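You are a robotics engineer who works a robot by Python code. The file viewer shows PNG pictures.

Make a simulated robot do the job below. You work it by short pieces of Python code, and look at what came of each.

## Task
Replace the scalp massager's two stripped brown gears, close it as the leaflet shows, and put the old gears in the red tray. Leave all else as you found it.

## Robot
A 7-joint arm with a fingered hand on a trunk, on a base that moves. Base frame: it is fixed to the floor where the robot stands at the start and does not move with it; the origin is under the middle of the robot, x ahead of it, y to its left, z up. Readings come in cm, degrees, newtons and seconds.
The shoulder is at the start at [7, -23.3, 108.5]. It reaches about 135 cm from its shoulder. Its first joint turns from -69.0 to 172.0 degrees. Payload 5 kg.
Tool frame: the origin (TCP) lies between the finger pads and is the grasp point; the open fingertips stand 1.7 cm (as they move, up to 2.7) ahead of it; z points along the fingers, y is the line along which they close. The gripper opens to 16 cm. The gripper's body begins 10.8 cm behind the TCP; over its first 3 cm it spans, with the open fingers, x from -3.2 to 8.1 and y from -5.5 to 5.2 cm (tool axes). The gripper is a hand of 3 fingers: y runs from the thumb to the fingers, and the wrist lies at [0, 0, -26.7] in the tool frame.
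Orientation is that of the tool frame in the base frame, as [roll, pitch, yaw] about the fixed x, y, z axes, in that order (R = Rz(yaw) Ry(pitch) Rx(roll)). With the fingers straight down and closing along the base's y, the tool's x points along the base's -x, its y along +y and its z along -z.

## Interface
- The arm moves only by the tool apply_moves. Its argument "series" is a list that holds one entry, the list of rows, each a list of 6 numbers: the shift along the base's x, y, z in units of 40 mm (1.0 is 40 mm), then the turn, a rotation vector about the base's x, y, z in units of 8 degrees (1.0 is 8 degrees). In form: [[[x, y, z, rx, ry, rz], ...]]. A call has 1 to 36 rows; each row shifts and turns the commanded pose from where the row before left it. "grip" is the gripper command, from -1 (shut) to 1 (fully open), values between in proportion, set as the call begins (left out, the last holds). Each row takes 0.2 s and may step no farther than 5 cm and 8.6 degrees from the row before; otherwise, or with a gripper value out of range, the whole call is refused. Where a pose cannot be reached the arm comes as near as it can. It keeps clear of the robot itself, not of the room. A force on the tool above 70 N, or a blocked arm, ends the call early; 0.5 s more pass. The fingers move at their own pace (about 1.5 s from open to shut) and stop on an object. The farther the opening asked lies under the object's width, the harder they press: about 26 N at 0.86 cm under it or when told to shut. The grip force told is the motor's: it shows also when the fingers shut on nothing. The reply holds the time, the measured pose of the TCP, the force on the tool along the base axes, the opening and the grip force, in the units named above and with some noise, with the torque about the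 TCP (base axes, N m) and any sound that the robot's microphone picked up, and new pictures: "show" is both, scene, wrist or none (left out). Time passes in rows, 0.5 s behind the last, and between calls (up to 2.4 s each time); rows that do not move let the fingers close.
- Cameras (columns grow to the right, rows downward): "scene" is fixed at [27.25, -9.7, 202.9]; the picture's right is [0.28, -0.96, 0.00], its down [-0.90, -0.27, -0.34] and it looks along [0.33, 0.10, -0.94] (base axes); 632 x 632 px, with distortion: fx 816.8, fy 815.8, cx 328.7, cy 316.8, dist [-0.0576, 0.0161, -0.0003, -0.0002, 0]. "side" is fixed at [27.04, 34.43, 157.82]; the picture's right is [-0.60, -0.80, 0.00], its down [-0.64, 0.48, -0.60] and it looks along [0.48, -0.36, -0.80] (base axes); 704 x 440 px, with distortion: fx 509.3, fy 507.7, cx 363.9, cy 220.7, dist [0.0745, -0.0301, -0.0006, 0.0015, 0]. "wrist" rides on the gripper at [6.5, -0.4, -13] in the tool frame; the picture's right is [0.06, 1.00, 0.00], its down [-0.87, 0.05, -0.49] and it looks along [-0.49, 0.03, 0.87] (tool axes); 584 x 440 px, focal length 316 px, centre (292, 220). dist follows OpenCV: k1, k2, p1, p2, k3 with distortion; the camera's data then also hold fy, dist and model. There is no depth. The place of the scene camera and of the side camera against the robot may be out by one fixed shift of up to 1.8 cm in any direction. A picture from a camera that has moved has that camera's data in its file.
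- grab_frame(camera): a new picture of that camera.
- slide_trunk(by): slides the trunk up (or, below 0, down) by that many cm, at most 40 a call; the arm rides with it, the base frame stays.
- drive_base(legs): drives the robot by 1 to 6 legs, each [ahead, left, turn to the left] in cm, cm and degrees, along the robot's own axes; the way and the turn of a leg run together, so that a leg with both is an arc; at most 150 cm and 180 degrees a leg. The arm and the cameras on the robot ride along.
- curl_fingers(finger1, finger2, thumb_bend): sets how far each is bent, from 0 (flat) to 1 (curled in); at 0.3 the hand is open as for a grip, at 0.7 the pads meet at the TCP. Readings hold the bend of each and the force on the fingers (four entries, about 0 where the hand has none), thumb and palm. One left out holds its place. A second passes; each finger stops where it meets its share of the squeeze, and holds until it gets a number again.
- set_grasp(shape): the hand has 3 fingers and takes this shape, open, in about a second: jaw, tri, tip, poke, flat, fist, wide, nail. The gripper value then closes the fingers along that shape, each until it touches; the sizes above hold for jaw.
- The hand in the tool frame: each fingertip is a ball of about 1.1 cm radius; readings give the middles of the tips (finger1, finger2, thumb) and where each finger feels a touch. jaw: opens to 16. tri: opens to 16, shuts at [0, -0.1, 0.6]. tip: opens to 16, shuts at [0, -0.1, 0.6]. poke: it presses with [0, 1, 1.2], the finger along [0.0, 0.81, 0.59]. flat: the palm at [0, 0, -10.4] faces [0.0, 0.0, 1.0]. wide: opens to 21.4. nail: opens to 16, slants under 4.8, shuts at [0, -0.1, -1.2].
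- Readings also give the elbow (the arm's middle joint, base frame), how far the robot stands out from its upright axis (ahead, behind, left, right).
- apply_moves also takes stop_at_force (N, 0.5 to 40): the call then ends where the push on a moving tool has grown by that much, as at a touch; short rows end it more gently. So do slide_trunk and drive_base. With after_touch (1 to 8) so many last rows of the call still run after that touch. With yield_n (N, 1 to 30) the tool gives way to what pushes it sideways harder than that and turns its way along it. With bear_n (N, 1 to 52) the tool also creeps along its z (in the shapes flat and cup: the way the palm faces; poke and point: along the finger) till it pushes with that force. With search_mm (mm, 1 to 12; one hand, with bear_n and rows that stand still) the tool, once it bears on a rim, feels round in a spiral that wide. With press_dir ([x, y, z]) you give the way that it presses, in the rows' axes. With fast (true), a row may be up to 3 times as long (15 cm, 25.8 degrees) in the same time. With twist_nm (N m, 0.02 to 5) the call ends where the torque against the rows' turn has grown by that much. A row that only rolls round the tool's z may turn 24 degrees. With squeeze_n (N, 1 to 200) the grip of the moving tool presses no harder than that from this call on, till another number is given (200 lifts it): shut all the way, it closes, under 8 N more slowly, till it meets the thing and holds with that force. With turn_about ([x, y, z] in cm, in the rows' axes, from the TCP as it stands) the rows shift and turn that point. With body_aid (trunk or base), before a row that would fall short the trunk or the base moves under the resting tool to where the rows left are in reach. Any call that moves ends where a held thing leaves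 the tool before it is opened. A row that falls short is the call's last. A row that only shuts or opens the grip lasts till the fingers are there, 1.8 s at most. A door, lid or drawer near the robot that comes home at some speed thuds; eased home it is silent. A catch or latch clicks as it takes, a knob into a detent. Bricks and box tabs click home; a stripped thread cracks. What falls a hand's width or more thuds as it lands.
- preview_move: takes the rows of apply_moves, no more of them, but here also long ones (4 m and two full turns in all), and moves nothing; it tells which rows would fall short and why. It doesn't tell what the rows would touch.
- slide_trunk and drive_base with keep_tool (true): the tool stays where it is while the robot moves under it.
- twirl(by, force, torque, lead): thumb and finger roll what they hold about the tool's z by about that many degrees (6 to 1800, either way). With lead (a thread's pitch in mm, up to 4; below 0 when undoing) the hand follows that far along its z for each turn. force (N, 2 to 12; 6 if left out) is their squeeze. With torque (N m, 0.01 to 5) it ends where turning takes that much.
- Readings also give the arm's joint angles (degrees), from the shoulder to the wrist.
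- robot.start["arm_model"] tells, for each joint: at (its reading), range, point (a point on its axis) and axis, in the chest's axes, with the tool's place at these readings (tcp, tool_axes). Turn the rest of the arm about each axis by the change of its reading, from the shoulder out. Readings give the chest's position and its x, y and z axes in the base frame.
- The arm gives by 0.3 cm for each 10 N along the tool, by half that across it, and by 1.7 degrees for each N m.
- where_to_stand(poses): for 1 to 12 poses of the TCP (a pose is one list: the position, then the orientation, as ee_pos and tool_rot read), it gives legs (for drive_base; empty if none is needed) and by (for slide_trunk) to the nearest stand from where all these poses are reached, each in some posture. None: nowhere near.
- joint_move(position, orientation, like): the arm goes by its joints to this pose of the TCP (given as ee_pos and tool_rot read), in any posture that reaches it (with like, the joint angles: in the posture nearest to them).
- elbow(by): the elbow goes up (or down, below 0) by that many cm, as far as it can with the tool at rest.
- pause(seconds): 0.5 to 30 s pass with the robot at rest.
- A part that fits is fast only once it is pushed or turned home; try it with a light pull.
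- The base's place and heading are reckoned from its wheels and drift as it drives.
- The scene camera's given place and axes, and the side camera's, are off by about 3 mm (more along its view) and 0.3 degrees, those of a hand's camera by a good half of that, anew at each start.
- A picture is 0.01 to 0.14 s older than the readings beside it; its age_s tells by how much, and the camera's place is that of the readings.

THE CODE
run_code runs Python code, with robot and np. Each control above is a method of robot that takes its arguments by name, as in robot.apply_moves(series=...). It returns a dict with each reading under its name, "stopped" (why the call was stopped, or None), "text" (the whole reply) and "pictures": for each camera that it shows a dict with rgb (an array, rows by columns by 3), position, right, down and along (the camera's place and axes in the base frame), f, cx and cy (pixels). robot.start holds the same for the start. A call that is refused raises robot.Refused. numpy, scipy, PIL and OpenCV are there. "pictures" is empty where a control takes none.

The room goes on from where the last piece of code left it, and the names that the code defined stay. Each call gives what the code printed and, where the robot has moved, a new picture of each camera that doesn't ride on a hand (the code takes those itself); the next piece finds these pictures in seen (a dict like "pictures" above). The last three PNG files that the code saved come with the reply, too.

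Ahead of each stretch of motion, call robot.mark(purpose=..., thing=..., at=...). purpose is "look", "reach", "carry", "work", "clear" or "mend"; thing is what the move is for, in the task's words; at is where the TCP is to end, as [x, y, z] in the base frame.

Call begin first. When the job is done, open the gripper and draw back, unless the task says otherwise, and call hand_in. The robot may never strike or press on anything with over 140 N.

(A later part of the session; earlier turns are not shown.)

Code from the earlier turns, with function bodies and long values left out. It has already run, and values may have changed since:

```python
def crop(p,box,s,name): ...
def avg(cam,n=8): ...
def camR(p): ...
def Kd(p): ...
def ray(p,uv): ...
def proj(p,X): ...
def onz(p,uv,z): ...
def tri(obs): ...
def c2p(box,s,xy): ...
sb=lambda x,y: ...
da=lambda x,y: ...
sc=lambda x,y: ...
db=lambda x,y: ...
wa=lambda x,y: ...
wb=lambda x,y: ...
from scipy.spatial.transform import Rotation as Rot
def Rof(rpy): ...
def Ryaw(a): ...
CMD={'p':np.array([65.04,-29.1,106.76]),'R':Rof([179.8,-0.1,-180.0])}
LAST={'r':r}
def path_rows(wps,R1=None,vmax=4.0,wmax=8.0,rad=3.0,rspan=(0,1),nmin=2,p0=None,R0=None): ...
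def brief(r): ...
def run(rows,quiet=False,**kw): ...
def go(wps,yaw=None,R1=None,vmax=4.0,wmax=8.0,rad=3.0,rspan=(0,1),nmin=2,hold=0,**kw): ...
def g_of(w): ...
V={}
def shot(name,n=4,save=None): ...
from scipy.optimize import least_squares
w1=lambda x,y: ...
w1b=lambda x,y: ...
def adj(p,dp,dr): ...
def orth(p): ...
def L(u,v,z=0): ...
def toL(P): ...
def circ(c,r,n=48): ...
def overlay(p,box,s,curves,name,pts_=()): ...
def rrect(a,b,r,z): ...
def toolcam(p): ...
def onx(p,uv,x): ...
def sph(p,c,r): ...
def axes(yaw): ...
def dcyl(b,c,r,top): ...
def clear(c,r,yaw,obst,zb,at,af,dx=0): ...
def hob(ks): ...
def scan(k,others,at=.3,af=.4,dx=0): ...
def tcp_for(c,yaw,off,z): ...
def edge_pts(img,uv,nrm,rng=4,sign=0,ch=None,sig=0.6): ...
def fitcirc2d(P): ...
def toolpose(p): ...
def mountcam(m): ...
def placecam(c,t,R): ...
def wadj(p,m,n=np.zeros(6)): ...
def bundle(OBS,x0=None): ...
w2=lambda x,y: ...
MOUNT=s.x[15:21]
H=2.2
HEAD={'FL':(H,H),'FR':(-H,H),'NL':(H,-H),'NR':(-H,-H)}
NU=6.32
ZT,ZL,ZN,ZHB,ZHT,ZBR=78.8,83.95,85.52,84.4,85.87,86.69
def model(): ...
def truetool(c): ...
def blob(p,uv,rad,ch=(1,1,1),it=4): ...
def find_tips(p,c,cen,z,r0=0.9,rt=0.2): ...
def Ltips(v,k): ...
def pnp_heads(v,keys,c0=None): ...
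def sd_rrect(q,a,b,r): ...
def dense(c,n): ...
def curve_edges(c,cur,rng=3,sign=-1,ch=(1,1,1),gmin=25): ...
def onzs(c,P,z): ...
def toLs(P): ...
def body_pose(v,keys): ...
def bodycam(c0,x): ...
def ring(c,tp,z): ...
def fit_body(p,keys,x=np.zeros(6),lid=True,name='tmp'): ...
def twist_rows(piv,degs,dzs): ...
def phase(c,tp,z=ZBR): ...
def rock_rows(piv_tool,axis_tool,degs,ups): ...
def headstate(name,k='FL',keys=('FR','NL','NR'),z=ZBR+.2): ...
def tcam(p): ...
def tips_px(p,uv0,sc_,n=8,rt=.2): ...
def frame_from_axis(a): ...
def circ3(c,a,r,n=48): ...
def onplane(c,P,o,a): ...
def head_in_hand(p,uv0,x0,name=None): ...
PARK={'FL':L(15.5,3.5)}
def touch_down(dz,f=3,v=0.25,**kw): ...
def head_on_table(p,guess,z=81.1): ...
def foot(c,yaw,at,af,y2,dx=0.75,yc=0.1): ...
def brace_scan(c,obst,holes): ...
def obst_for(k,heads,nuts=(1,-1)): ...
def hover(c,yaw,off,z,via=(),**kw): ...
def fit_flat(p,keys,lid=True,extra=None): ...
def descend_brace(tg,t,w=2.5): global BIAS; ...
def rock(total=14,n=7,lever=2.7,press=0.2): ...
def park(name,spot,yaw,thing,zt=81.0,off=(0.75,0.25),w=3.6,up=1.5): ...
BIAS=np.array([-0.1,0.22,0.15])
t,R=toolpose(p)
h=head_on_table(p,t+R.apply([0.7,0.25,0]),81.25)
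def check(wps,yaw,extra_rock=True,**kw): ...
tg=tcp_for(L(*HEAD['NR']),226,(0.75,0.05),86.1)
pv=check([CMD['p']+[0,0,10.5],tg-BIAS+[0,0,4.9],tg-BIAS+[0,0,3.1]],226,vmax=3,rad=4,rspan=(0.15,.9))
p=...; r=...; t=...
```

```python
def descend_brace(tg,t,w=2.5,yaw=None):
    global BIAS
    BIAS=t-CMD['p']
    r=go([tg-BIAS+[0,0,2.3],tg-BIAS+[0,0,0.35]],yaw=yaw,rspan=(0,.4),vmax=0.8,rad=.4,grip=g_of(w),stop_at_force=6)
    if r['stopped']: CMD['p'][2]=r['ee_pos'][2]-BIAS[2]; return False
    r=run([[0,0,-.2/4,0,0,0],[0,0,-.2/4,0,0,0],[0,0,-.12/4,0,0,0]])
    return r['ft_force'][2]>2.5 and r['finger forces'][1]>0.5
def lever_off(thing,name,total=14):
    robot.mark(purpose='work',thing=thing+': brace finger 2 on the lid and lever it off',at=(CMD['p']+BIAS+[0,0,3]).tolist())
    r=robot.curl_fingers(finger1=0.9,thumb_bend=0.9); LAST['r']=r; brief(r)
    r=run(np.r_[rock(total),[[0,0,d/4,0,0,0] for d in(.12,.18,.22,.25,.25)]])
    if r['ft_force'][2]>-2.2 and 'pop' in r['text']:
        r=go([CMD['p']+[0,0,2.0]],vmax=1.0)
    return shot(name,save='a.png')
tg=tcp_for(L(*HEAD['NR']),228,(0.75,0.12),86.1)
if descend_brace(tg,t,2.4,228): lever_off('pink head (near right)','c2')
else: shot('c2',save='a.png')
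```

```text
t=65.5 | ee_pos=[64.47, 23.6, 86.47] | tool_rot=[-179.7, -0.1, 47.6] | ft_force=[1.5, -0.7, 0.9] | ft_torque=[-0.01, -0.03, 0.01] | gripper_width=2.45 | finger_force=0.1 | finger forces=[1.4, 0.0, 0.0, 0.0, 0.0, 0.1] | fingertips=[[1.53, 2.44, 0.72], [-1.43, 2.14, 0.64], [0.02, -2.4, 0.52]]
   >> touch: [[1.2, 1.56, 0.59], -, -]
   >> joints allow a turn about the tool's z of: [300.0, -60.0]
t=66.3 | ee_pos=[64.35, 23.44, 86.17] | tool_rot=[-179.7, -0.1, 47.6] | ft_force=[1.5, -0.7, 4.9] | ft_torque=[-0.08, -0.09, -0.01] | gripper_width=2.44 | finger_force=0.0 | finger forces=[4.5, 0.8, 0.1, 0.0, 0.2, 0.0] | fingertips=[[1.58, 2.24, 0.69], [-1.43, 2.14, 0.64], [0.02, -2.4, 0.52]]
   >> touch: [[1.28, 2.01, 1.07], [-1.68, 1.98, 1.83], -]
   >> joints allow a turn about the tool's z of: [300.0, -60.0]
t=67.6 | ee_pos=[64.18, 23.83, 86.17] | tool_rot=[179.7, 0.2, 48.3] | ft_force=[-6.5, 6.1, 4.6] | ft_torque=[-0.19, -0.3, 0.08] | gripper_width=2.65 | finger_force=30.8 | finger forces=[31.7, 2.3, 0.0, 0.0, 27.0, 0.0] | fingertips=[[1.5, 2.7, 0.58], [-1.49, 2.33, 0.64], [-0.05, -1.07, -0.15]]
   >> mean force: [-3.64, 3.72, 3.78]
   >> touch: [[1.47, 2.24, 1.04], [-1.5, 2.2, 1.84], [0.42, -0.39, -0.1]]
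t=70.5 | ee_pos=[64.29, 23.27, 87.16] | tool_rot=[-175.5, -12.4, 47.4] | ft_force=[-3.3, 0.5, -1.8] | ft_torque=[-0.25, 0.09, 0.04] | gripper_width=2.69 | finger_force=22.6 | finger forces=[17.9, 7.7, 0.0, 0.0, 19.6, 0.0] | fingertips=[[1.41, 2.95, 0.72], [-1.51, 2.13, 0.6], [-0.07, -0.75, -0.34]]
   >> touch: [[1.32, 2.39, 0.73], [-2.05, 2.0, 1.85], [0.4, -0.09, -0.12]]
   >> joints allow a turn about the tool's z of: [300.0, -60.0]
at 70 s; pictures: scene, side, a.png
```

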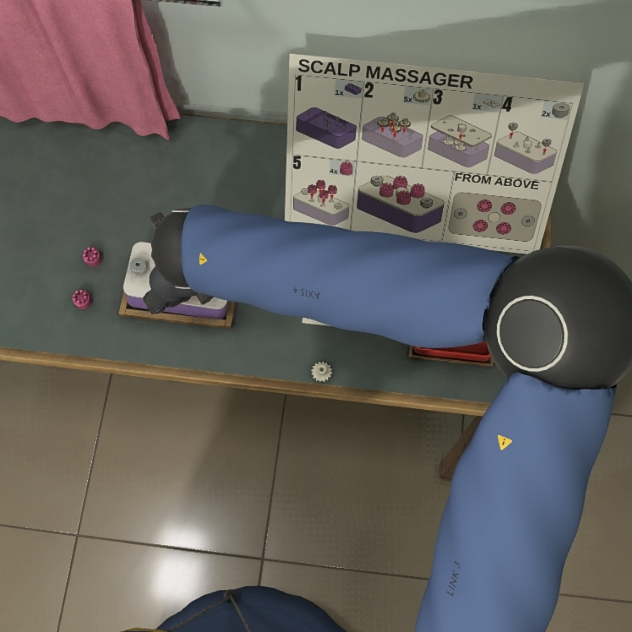

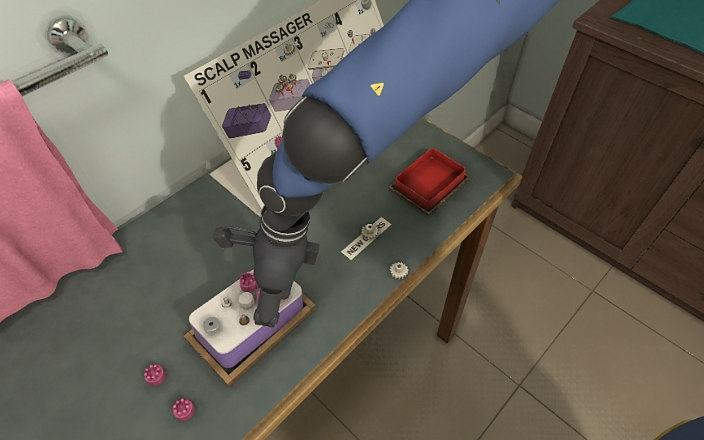

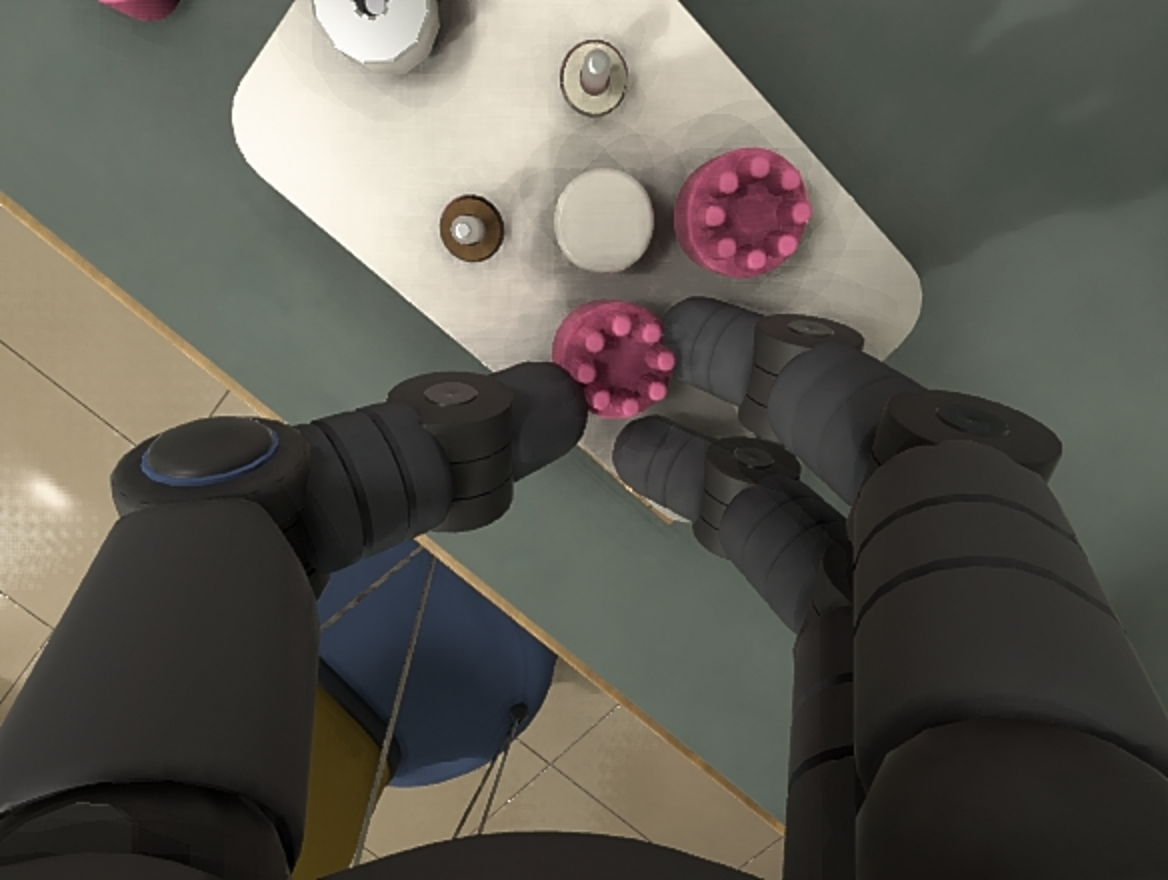

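```python
p=V['c2']; c=wadj(p,MOUNT)
obs={'FLhub':((594/2-.5,78/2-.5),L(H,H,84.3)),'NLhub':((471/2-.5,229/2-.5),L(H,-H,84.3)),'knob':((603/2-.5,220/2-.5),L(0,0,ZN)),'FR':((757/2-.5,212/2-.5),L(-H,H,ZBR)),'nut':((374/2-.5,2/2),L(NU,0,ZN))}
x0=least_squares(lambda x:np.concatenate([proj(bodycam(c,x),P)-uv for uv,P in obs.values()]),np.zeros(6)).x; print(x0.round(2))
x_,cb=fit_body(p,['FR'],x0); print(x_.round(2))
f=ring(cb,find_tips(p,cb,L(*HEAD['NR']),ZBR+.2),ZBR); print(toL(f).round(2),f[2])
cen=L(0,0,ZBR); Rb=Rot.from_rotvec(x_[3:],degrees=True)
for su in(1,-1):
    for sv in(1,-1):
        P=L(su*7.6,sv*4.2,79.0); Q=Rb.apply(P-cen)+cen+x_[:3]; print(su,sv,(toL(Q)-toL(P)).round(2),(Q[2]-79).round(2))
overlay(cb,(80,0,480,300),3,model(),'a.png')
D2=avg('side',8); crop(D2,(175,250,325,390),8,'b.png')
```

```text
[ 0.35 -0.73  0.68  4.11  3.27  0.27]
[ 0.35 -0.79  0.85  5.39  3.42 -0.3 ]
[-2.38 -1.95] 0.9112538800785144
1 1 [-0.1  -0.07] 1.5
1 -1 [-0.07 -0.06] 1.86
-1 1 [-0.02 -0.18] -0.06
-1 -1 [ 0.01 -0.17] 0.3
at 70 s; pictures: a.png, b.png
```

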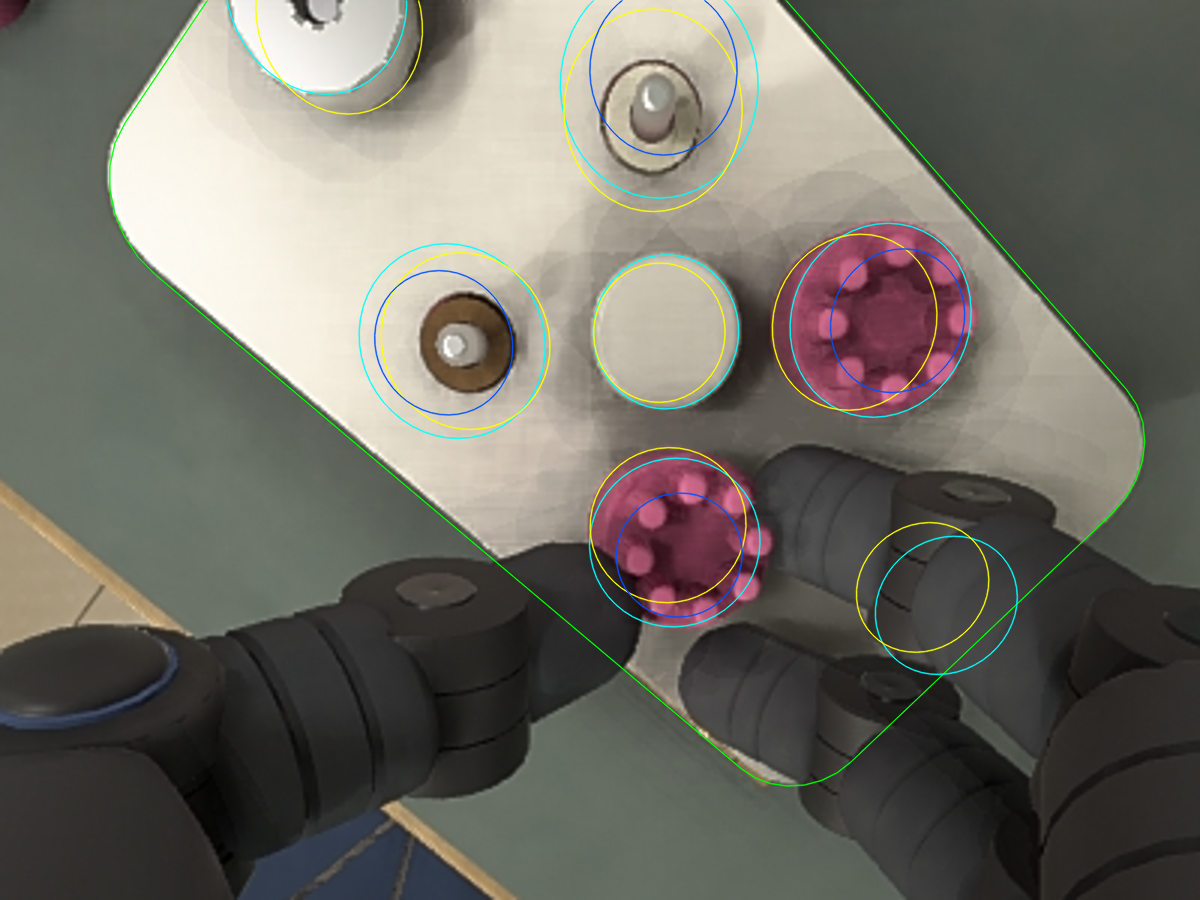

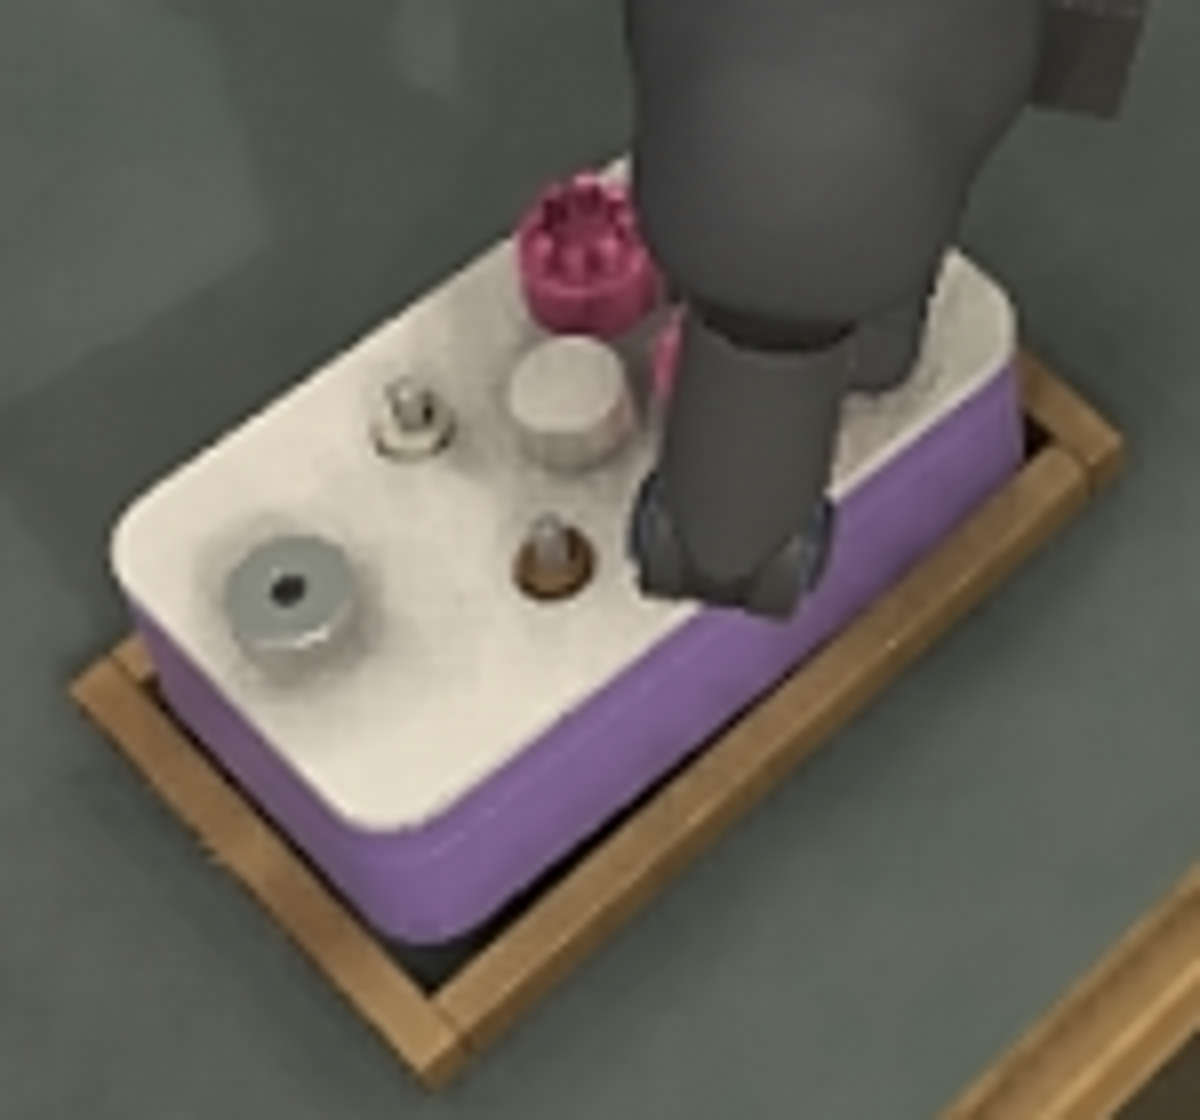

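```python
P=L(-H,-H,85.6); dq=Rb.apply(P-cen)+cen+x_[:3]-P; print(dq.round(2))
robot.mark(purpose='mend',thing='scalp massager: let it down into its frame again',at=(CMD['p']+BIAS-dq).tolist())
mv=-dq*np.array([1.05,1.05,1.0])+[-0.05,0,-0.15]
r=go([CMD['p']+mv],vmax=0.22,hold=2,stop_at_force=18)
p=shot('c3'); x_,cb=fit_body(p,['FR'],x_*0.2); print(x_.round(2))
f=ring(cb,find_tips(p,cb,L(*HEAD['NR']),ZBR+.2),ZBR); print(toL(f).round(2),f[2])
overlay(cb,(80,0,480,300),3,model(),'a.png')
```

```text
[ 0.27 -0.67  0.73]
t=72.6 | ee_pos=[64.06, 24.0, 86.55] | tool_rot=[-175.5, -12.8, 47.4] | ft_force=[-3.2, -2.0, 7.6] | ft_torque=[-0.21, 0.01, 0.02] | gripper_width=2.08 | finger_force=19.5 | finger forces=[14.6, 7.3, 0.0, 0.1, 17.2, 0.0] | fingertips=[[1.51, 2.55, 0.7], [-1.56, 2.34, 0.59], [-0.05, -0.46, -0.51]]
   >> mean force: [-2.72, -2.61, 7.56]
   >> touch: [[1.39, 2.2, 0.77], [-2.12, 2.16, 1.8], [0.46, -0.29, 0.71]]
   >> joints allow a turn about the tool's z of: [300.0, -60.0]
[-0.12 -0.   -0.08  0.08  0.14 -0.26]
[-2.22 -2.07] 0.9128399365504195
at 73 s; pictures: scene, side, a.png
```

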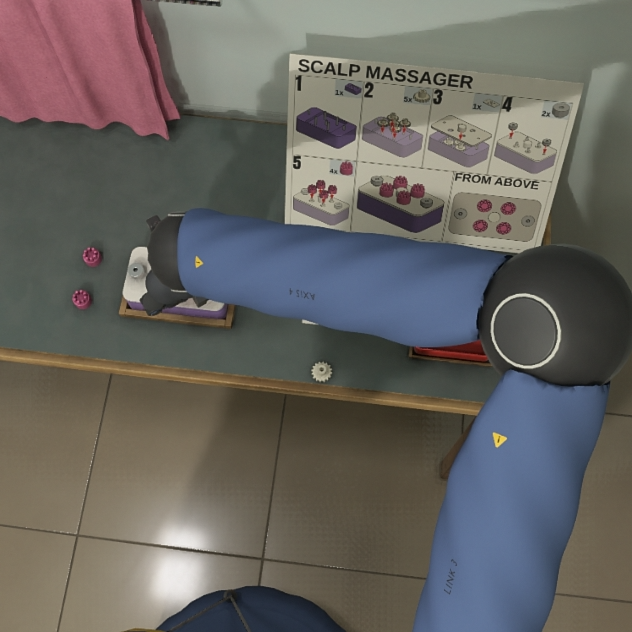

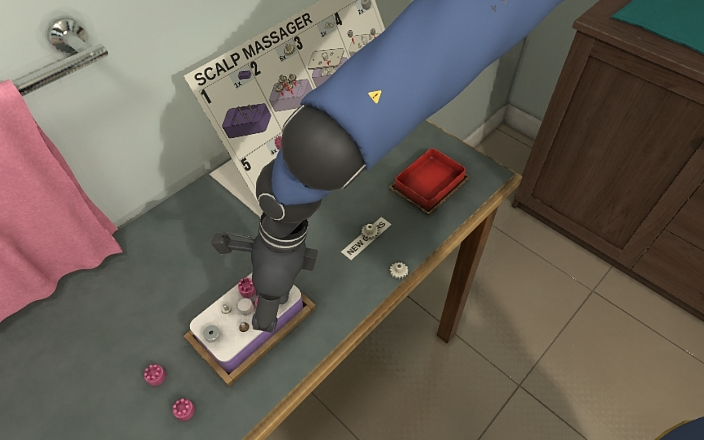

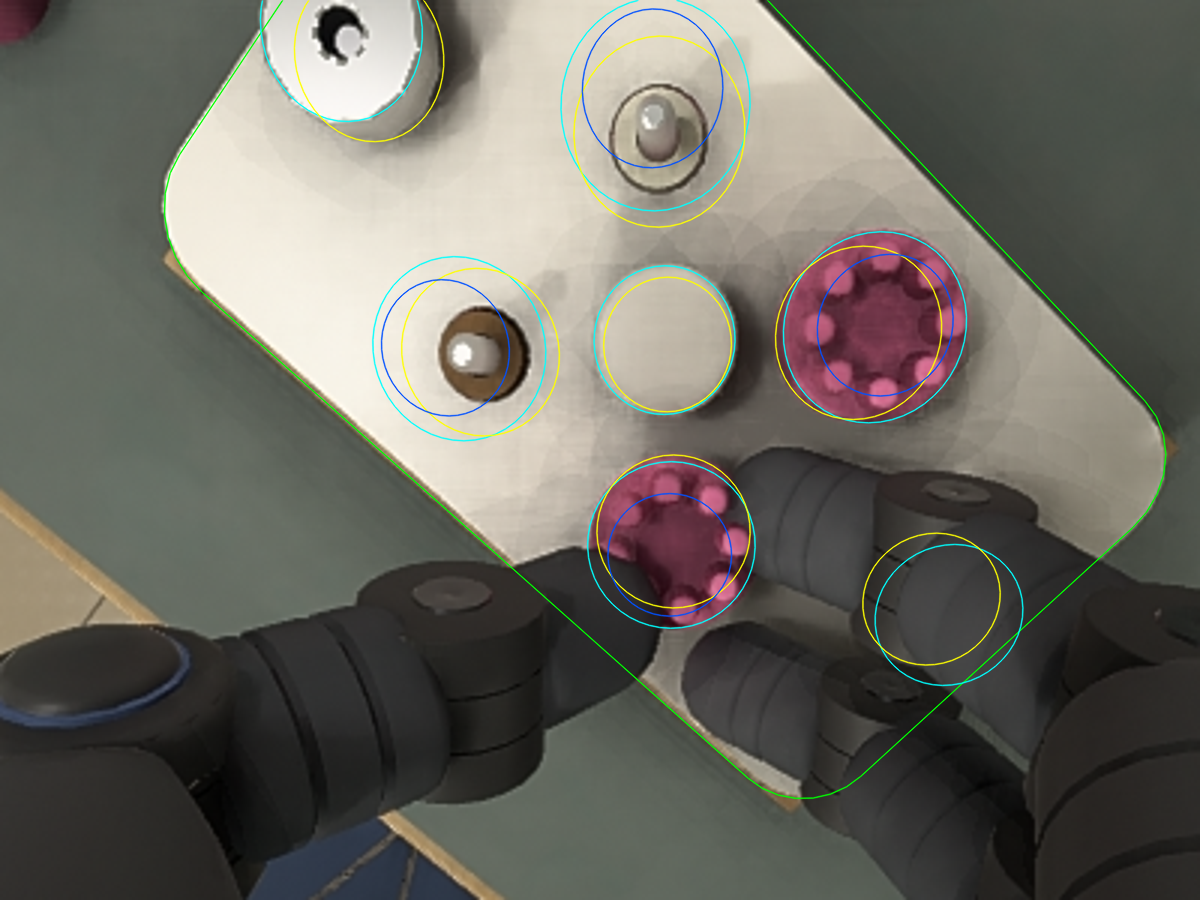

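```python
t=truetool(cb)[0]; print(t,CMD['p']+BIAS)
tg=tcp_for(L(*HEAD['NR']),231,(0.75,-0.05),86.1)
robot.mark(purpose='mend',thing='pink head (near right): grip anew',at=tg.tolist())
r=go([CMD['p']+[0,0,1.8],tg-BIAS+[0,0,2.9]],yaw=231,vmax=.8,wmax=5,rad=1,rspan=(.2,1),grip=g_of(3.6),squeeze_n=22)
p=shot('c4'); x_,cb,t=fit_flat(p,['FR']); print(x_.round(2),t.round(2),(t-CMD['p']).round(2))
f=ring(cb,find_tips(p,cb,L(*HEAD['NR']),ZBR+.2),ZBR); print(toL(f).round(2),f[2])
overlay(cb,(80,0,480,300),3,model(),'a.png')
```

```text
[64.09554258 24.0449474  86.69018414] [64.31104918 24.34166118 86.35260861]
t=74.0 | ee_pos=[64.57, 23.45, 89.06] | tool_rot=[-179.7, 0.0, 50.7] | ft_force=[0.4, -0.4, 0.5] | ft_torque=[0.0, -0.02, -0.02] | gripper_width=3.62 | finger_force=0.1 | finger forces=[0.0, 0.1, 0.0, 0.0, 0.0, 0.1] | fingertips=[[1.47, 2.91, 0.63], [-1.56, 2.88, 0.56], [0.02, -2.88, 0.39]]
   >> joints allow a turn about the tool's z of: [300.0, -60.0]
[-0.21 -0.1  -0.05  0.04  0.07 -0.02] [64.74 23.61 89.13] [-0.01  0.53  0.28]
[-2.31 -2.25] 0.9341801063436901
at 74 s; pictures: scene, side, a.png
```

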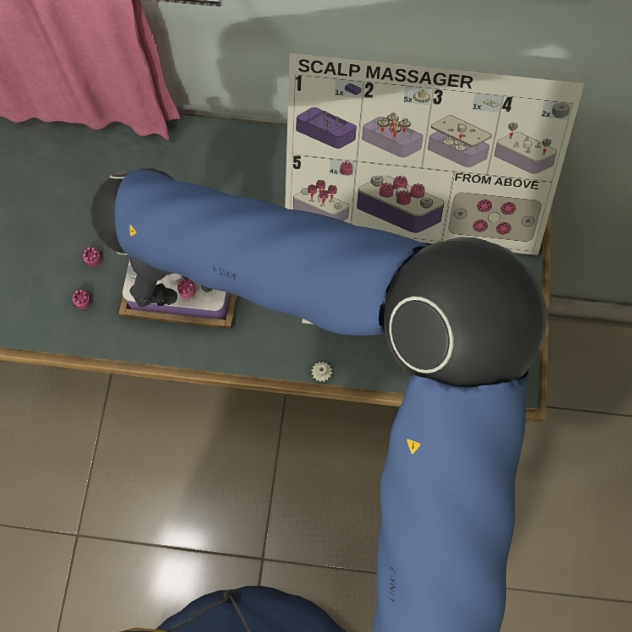

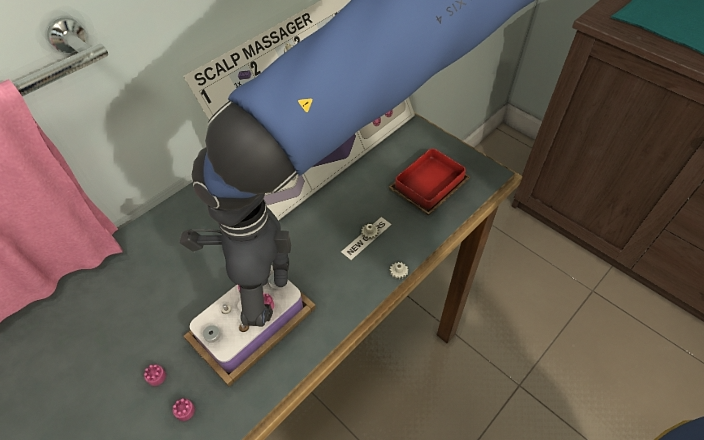

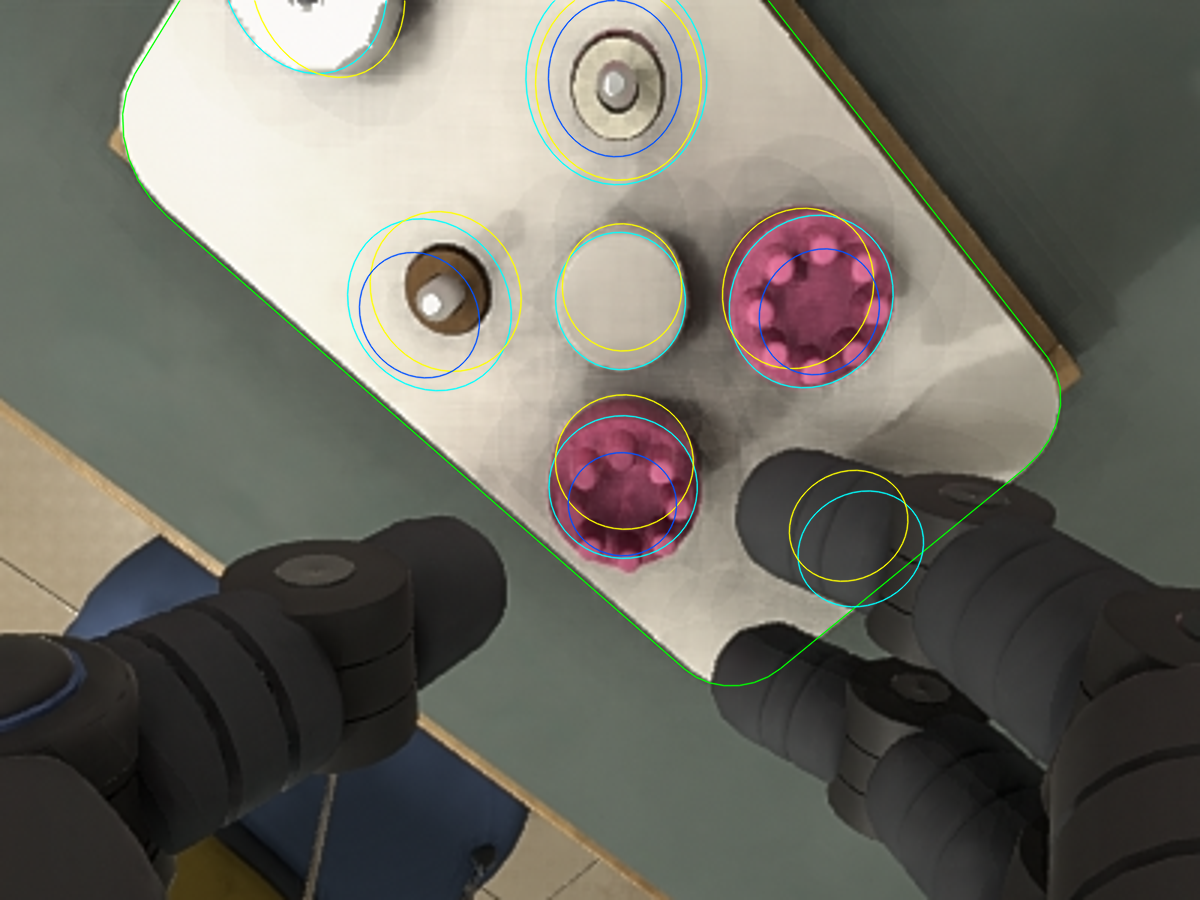

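```python
def lever_off(thing,name,total=14,b=(0.682,0.682),up=2.0):
    robot.mark(purpose='work',thing=thing+': brace finger 2 on the lid and lever it off',at=(CMD['p']+BIAS+[0,0,3]).tolist())
    r=robot.curl_fingers(finger1=b[0],thumb_bend=b[1]); LAST['r']=r; brief(r)
    ff=r['finger forces']
    if np.hypot(*r['ft_force'][:2])<5 and min(ff[0],ff[4])>3.5:
        r=run(np.r_[rock(total,n=int(round(total/2))),[[0,0,d/4,0,0,0] for d in(.12,.18,.22,.25,.25)]])
        if r['ft_force'][2]>-2.2 and 'pop' in r['text']:
            r=go([CMD['p']+[0,0,up]],vmax=1.0)
    return shot(name,save='a.png')
if descend_brace(tg,t,2.7): lever_off('pink head (near right)','c5',10)
else: shot('c5',save='a.png')
```

```text
t=75.8 | ee_pos=[64.72, 23.35, 86.42] | tool_rot=[-179.8, 0.1, 51.1] | ft_force=[-0.3, -1.5, 0.5] | ft_torque=[0.0, 0.01, -0.04] | gripper_width=2.88 | finger_force=0.1 | finger forces=[0.1, 0.8, 0.0, 0.0, 0.1, 0.1] | fingertips=[[1.42, 2.38, 0.56], [-1.53, 2.46, 0.64], [0.01, -2.59, 0.36]]
   >> touch: [-, [-1.04, 3.76, 0.66], -]
   >> joints allow a turn about the tool's z of: [300.0, -60.0]
t=76.9 | ee_pos=[64.71, 23.37, 86.07] | tool_rot=[179.8, 0.1, 50.8] | ft_force=[-4.5, -2.0, 6.9] | ft_torque=[-0.18, -0.11, -0.13] | gripper_width=2.88 | finger_force=0.1 | finger forces=[0.6, 6.6, 0.0, 0.1, 1.1, 0.0] | fingertips=[[1.42, 2.38, 0.56], [-1.59, 2.17, 0.6], [0.01, -2.59, 0.36]]
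   >> touch: [[0.73, 3.62, 0.25], [-0.93, 3.83, 0.42], [0.58, -2.94, 1.78]]
   >> joints allow a turn about the tool's z of: [300.0, -60.0]
t=78.2 | ee_pos=[64.69, 23.49, 86.45] | tool_rot=[-179.7, -0.1, 50.8] | ft_force=[-3.4, -1.6, 12.6] | ft_torque=[0.08, -0.04, -0.11] | gripper_width=3.01 | finger_force=8.6 | finger forces=[6.2, 3.0, 0.0, 0.0, 7.8, 0.1] | fingertips=[[1.59, 2.25, 0.83], [-1.5, 2.4, 0.67], [-0.05, -2.04, 0.7]]
   >> mean force: [-3.66, -1.1, 10.91]
   >> touch: [[1.34, 1.89, 1.68], [-1.01, 3.78, 0.51], [0.44, -2.09, 1.74]]
t=79.9 | ee_pos=[64.53, 23.35, 86.56] | tool_rot=[-177.3, -8.8, 50.5] | ft_force=[-2.1, 0.2, 4.4] | ft_torque=[-0.13, -0.04, -0.06] | gripper_width=3.78 | finger_force=2.8 | finger forces=[0.9, 5.1, 0.0, 0.1, 0.0, 0.1] | fingertips=[[1.47, 2.43, 1.06], [-1.5, 2.4, 0.67], [-0.02, -2.59, 1.04]]
   >> touch: [[0.78, 3.7, 0.6], [-1.81, 2.75, 1.41], -]
   >> joints allow a turn about the tool's z of: [300.0, -60.0]
   >> stopped in row 7: the held thing left the tool; the commanded pose is now the measured one
   STOPPED: stopped in row 7: the held thing left the tool; the commanded pose is now the measured one
at 80 s; pictures: scene, side, a.png
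```

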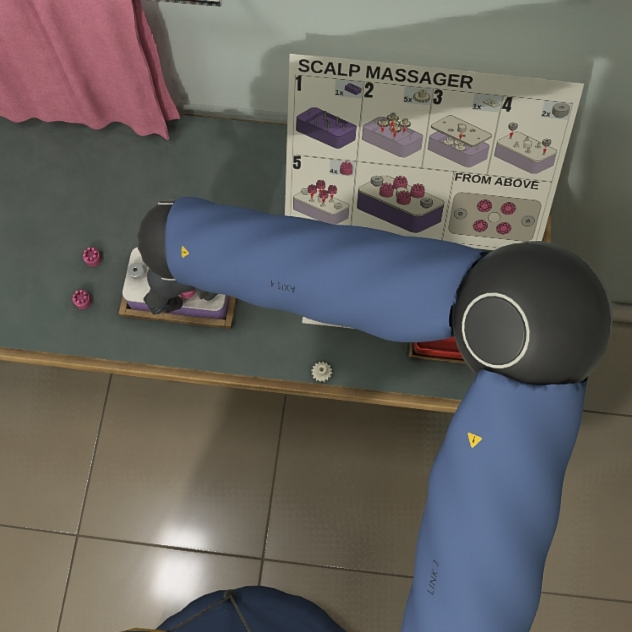

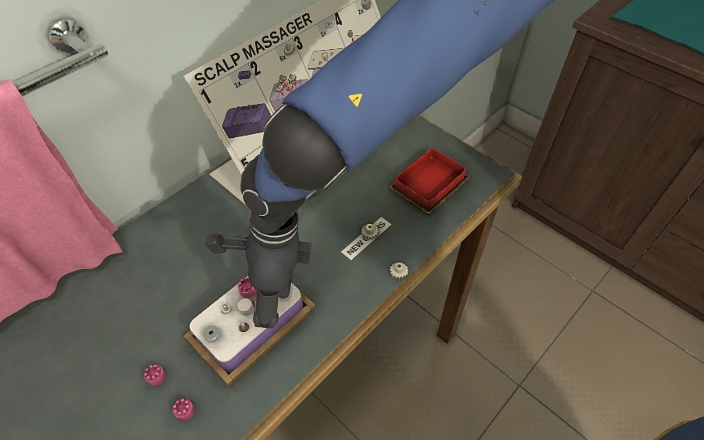

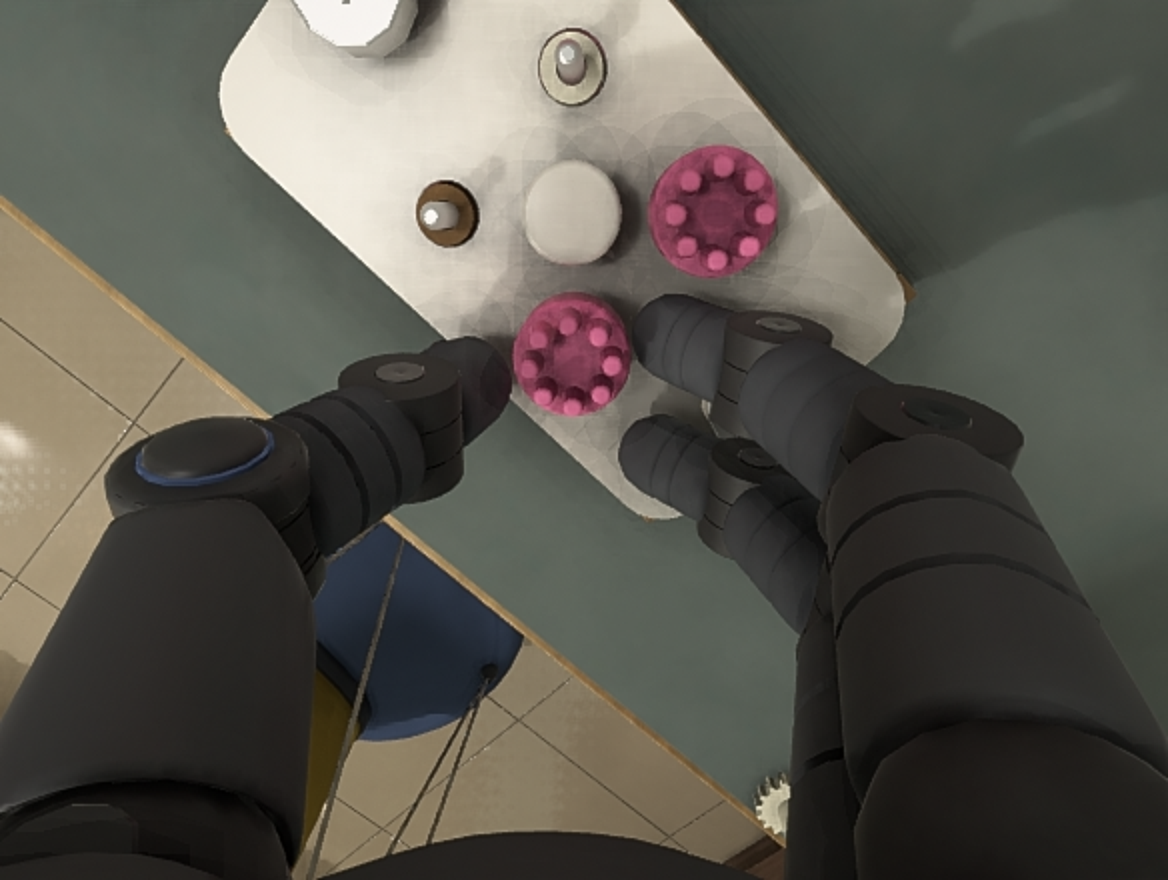

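```python
def resync():
    r=LAST['r']; CMD['p']=np.array(r['ee_pos'])-BIAS; CMD['R']=Rof(r['tool_rot'])
resync()
r=robot.curl_fingers(finger1=0.85,thumb_bend=0.85); LAST['r']=r; brief(r)
p=shot('c6'); x_,cb=fit_body(p,['FR']); f=ring(cb,find_tips(p,cb,L(*HEAD['NR']),ZBR+.4),ZBR); print(x_.round(2),toL(f).round(2),f[2])
crop(p,(180,110,400,270),6,'a.png')
```

```text
t=81.0 | ee_pos=[64.26, 23.51, 86.57] | tool_rot=[-177.2, -8.6, 51.0] | ft_force=[-10.4, 3.2, 4.3] | ft_torque=[-0.3, -0.01, 0.2] | gripper_width=2.66 | finger_force=21.7 | finger forces=[10.4, 10.3, 0.1, 0.0, 22.2, 0.1] | fingertips=[[1.58, 2.67, 0.8], [-1.44, 2.67, 0.55], [0.0, -1.19, 0.23]]
   >> mean force: [-6.82, 2.23, 4.42]
   >> touch: [[1.49, 1.89, 0.7], [-2.15, 2.56, 1.84], [0.58, -0.5, 0.63]]
[-0.1  -0.06  0.03  0.43  0.3  -0.07] [-2.38 -1.8 ] 0.9285013162991377
at 81 s; pictures: scene, side, a.png
```

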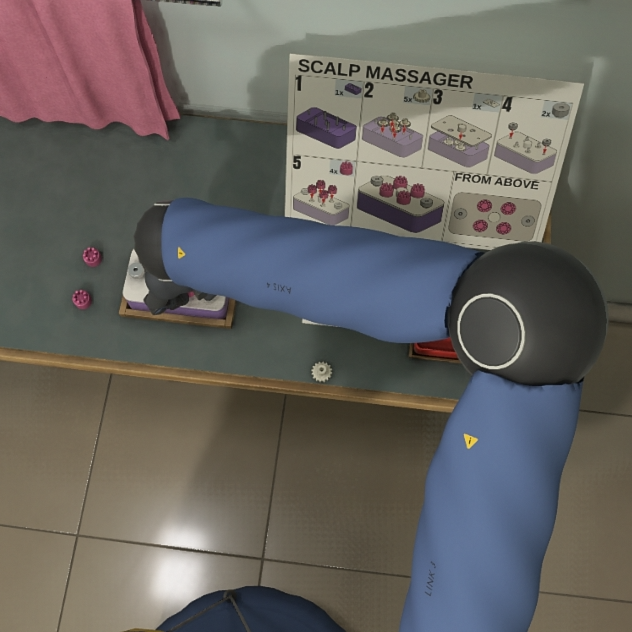

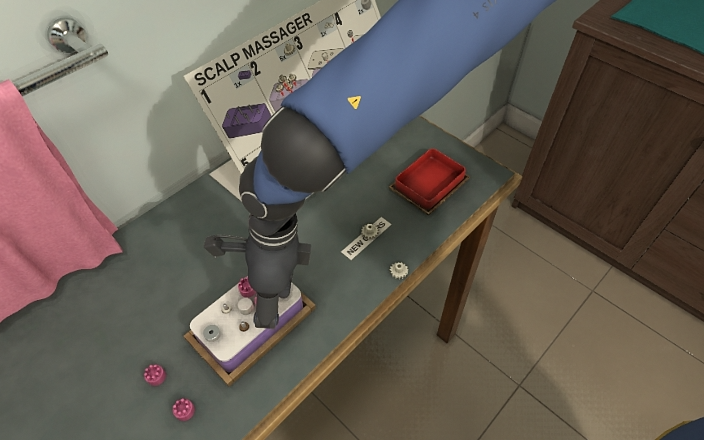

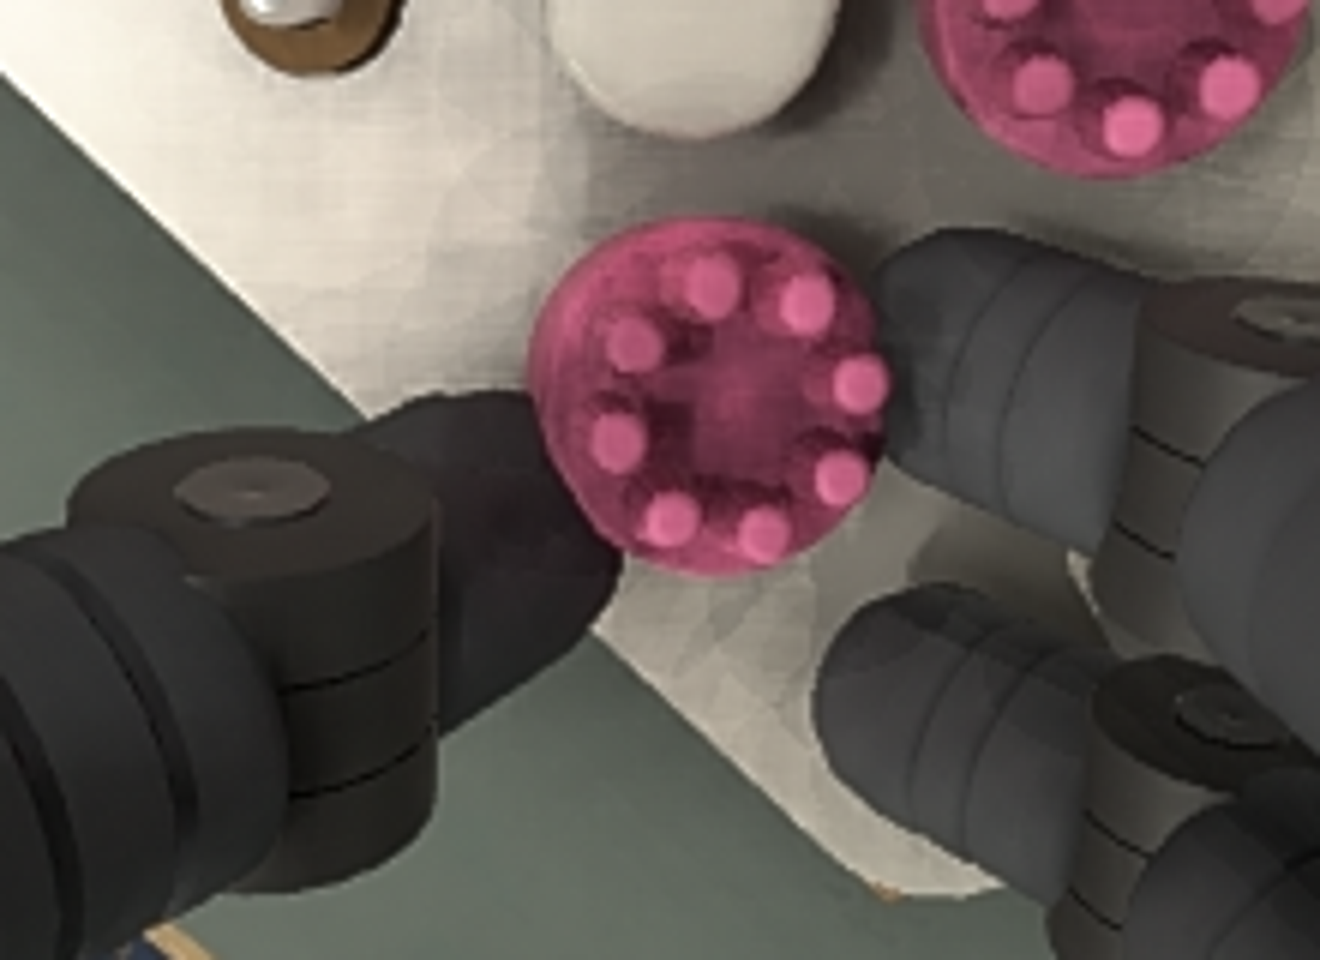

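```python
r=go([CMD['p']+[-0.5,0.2,-0.05]],vmax=0.2,hold=2)
p=shot('c7'); x_,cb=fit_body(p,['FR']); f=ring(cb,find_tips(p,cb,L(*HEAD['NR']),ZBR+.4),ZBR); print(x_.round(2),toL(f).round(2),f[2])
crop(p,(180,110,400,270),6,'a.png')
```

```text
t=82.3 | ee_pos=[64.03, 23.53, 86.53] | tool_rot=[-177.6, -8.8, 50.9] | ft_force=[-1.2, 1.5, 5.9] | ft_torque=[-0.38, -0.15, 0.15] | gripper_width=2.62 | finger_force=19.4 | finger forces=[11.6, 11.1, 0.0, 0.0, 16.3, 0.1] | fingertips=[[1.54, 2.72, 0.9], [-1.49, 2.78, 0.63], [0.04, -0.99, 0.24]]
   >> mean force: [-1.7, 1.62, 5.69]
   >> touch: [[1.45, 2.01, 0.71], [-2.09, 2.58, 1.78], [0.43, -0.27, 0.42]]
   >> joints allow a turn about the tool's z of: [300.0, -60.0]
[-0.15 -0.08  0.03  0.16  0.09 -0.14] [-2.3  -1.98] 0.9660086142802852
at 82 s; pictures: scene, side, a.png
```

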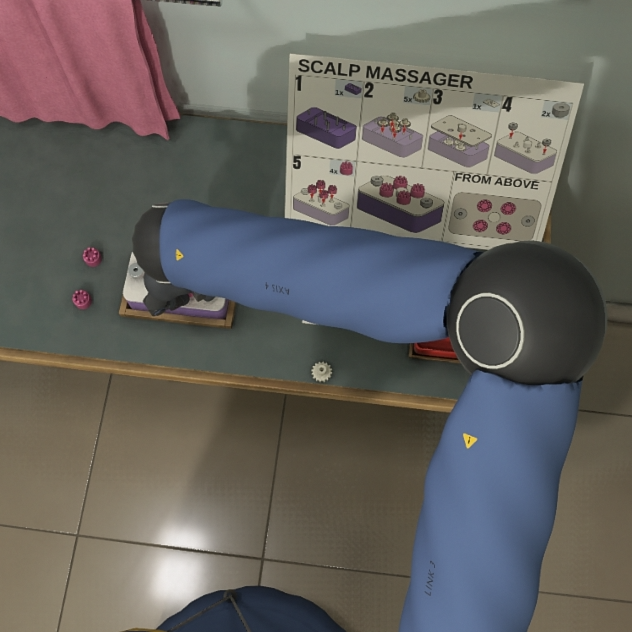

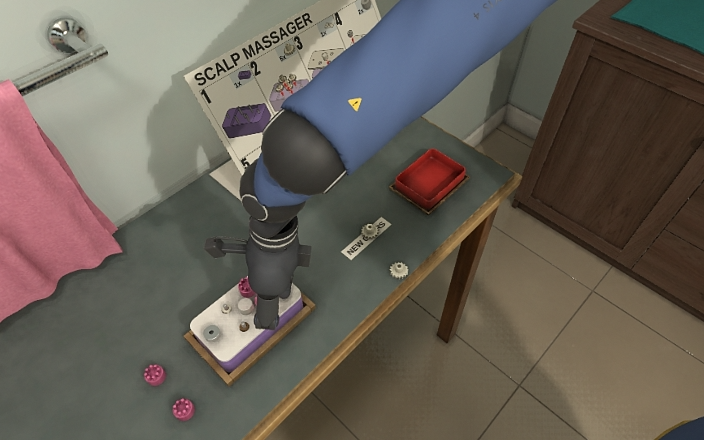

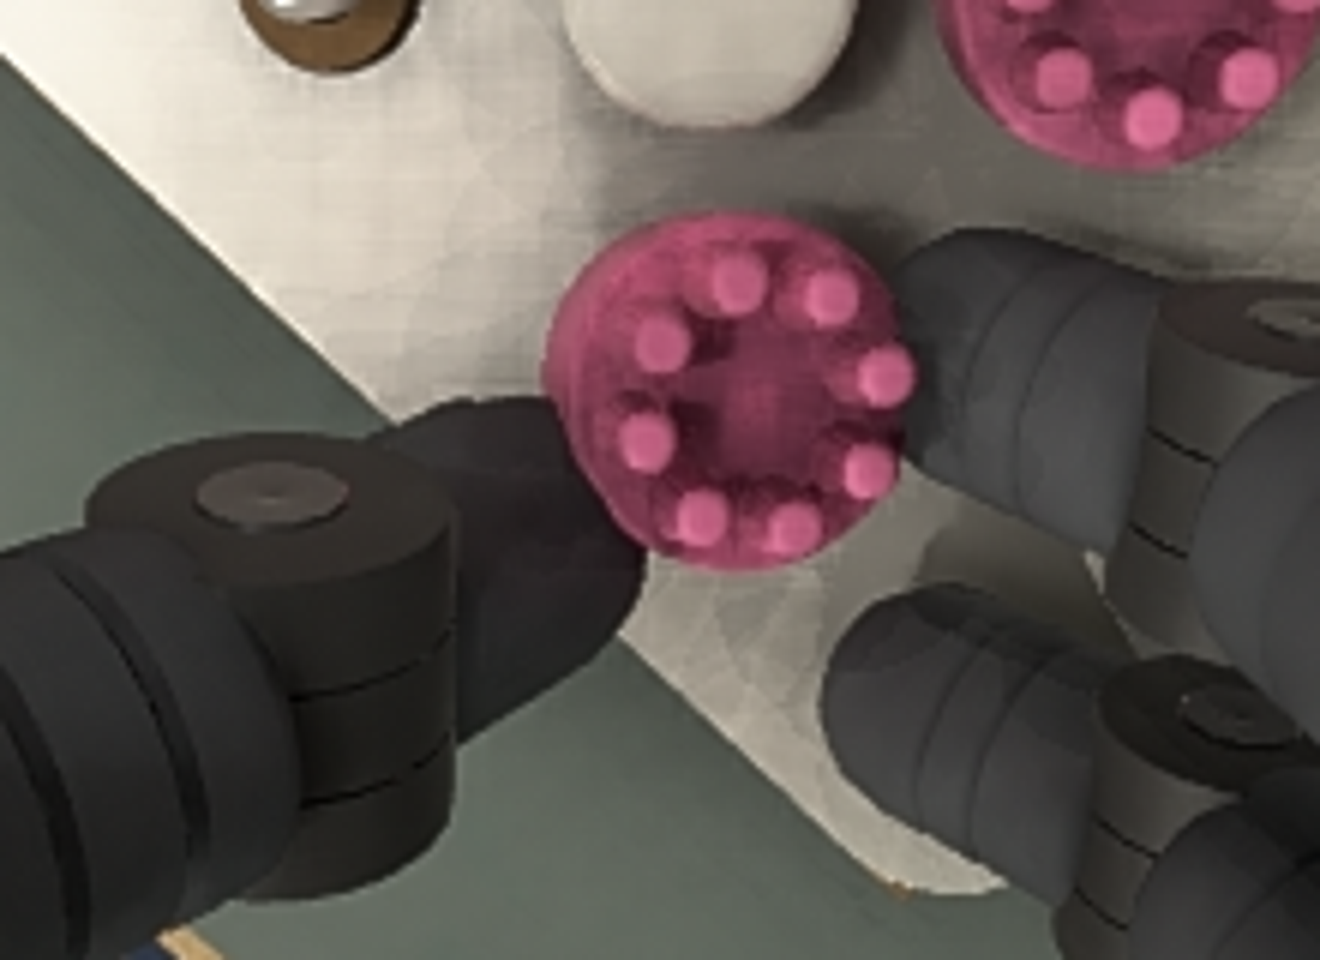

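```python
robot.mark(purpose='work',thing='pink head (near right): lever it off its pin',at=(CMD['p']+BIAS+[0,0,3]).tolist())
rows=np.r_[rock(4,n=2,press=0.05),[[0,0,d/4,0,0,0] for d in(.12,.18,.2)]]; rows[0,:2]+=[-0.08/4,0.08/4]
r=run(rows)
if r['ft_force'][2]>-2.2 and 'pop' in r['text']: r=go([CMD['p']+[0,0,2.2]],vmax=1.0)
p=shot('c8',save='a.png')
```

```text
t=83.7 | ee_pos=[63.96, 23.49, 86.96] | tool_rot=[-176.0, -12.5, 50.3] | ft_force=[0.3, -0.3, 0.3] | ft_torque=[0.02, 0.02, -0.01] | gripper_width=2.07 | finger_force=12.1 | finger forces=[12.9, 0.0, 0.0, 0.0, 12.0, 0.1] | fingertips=[[1.52, 3.15, 0.91], [-1.5, 2.7, 0.83], [-0.03, 0.14, -0.52]]
   >> touch: [[1.52, 2.4, 0.7], -, [0.59, 0.75, 0.02]]
   >> joints allow a turn about the tool's z of: [300.0, -60.0]
   >> heard: pop
t=84.8 | ee_pos=[64.11, 23.52, 89.09] | tool_rot=[-175.8, -12.6, 50.3] | ft_force=[-0.3, -0.2, 0.3] | ft_torque=[0.0, -0.02, 0.02] | gripper_width=2.07 | finger_force=12.0 | finger forces=[12.7, 0.0, 0.1, 0.1, 12.0, 0.0] | fingertips=[[1.52, 3.15, 0.91], [-1.59, 2.77, 0.65], [-0.04, 0.24, -0.59]]
   >> touch: [[1.54, 2.47, 0.77], -, [0.56, 0.67, 0.03]]
   >> joints allow a turn about the tool's z of: [300.0, -60.0]
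at 85 s; pictures: scene, side, a.png
```

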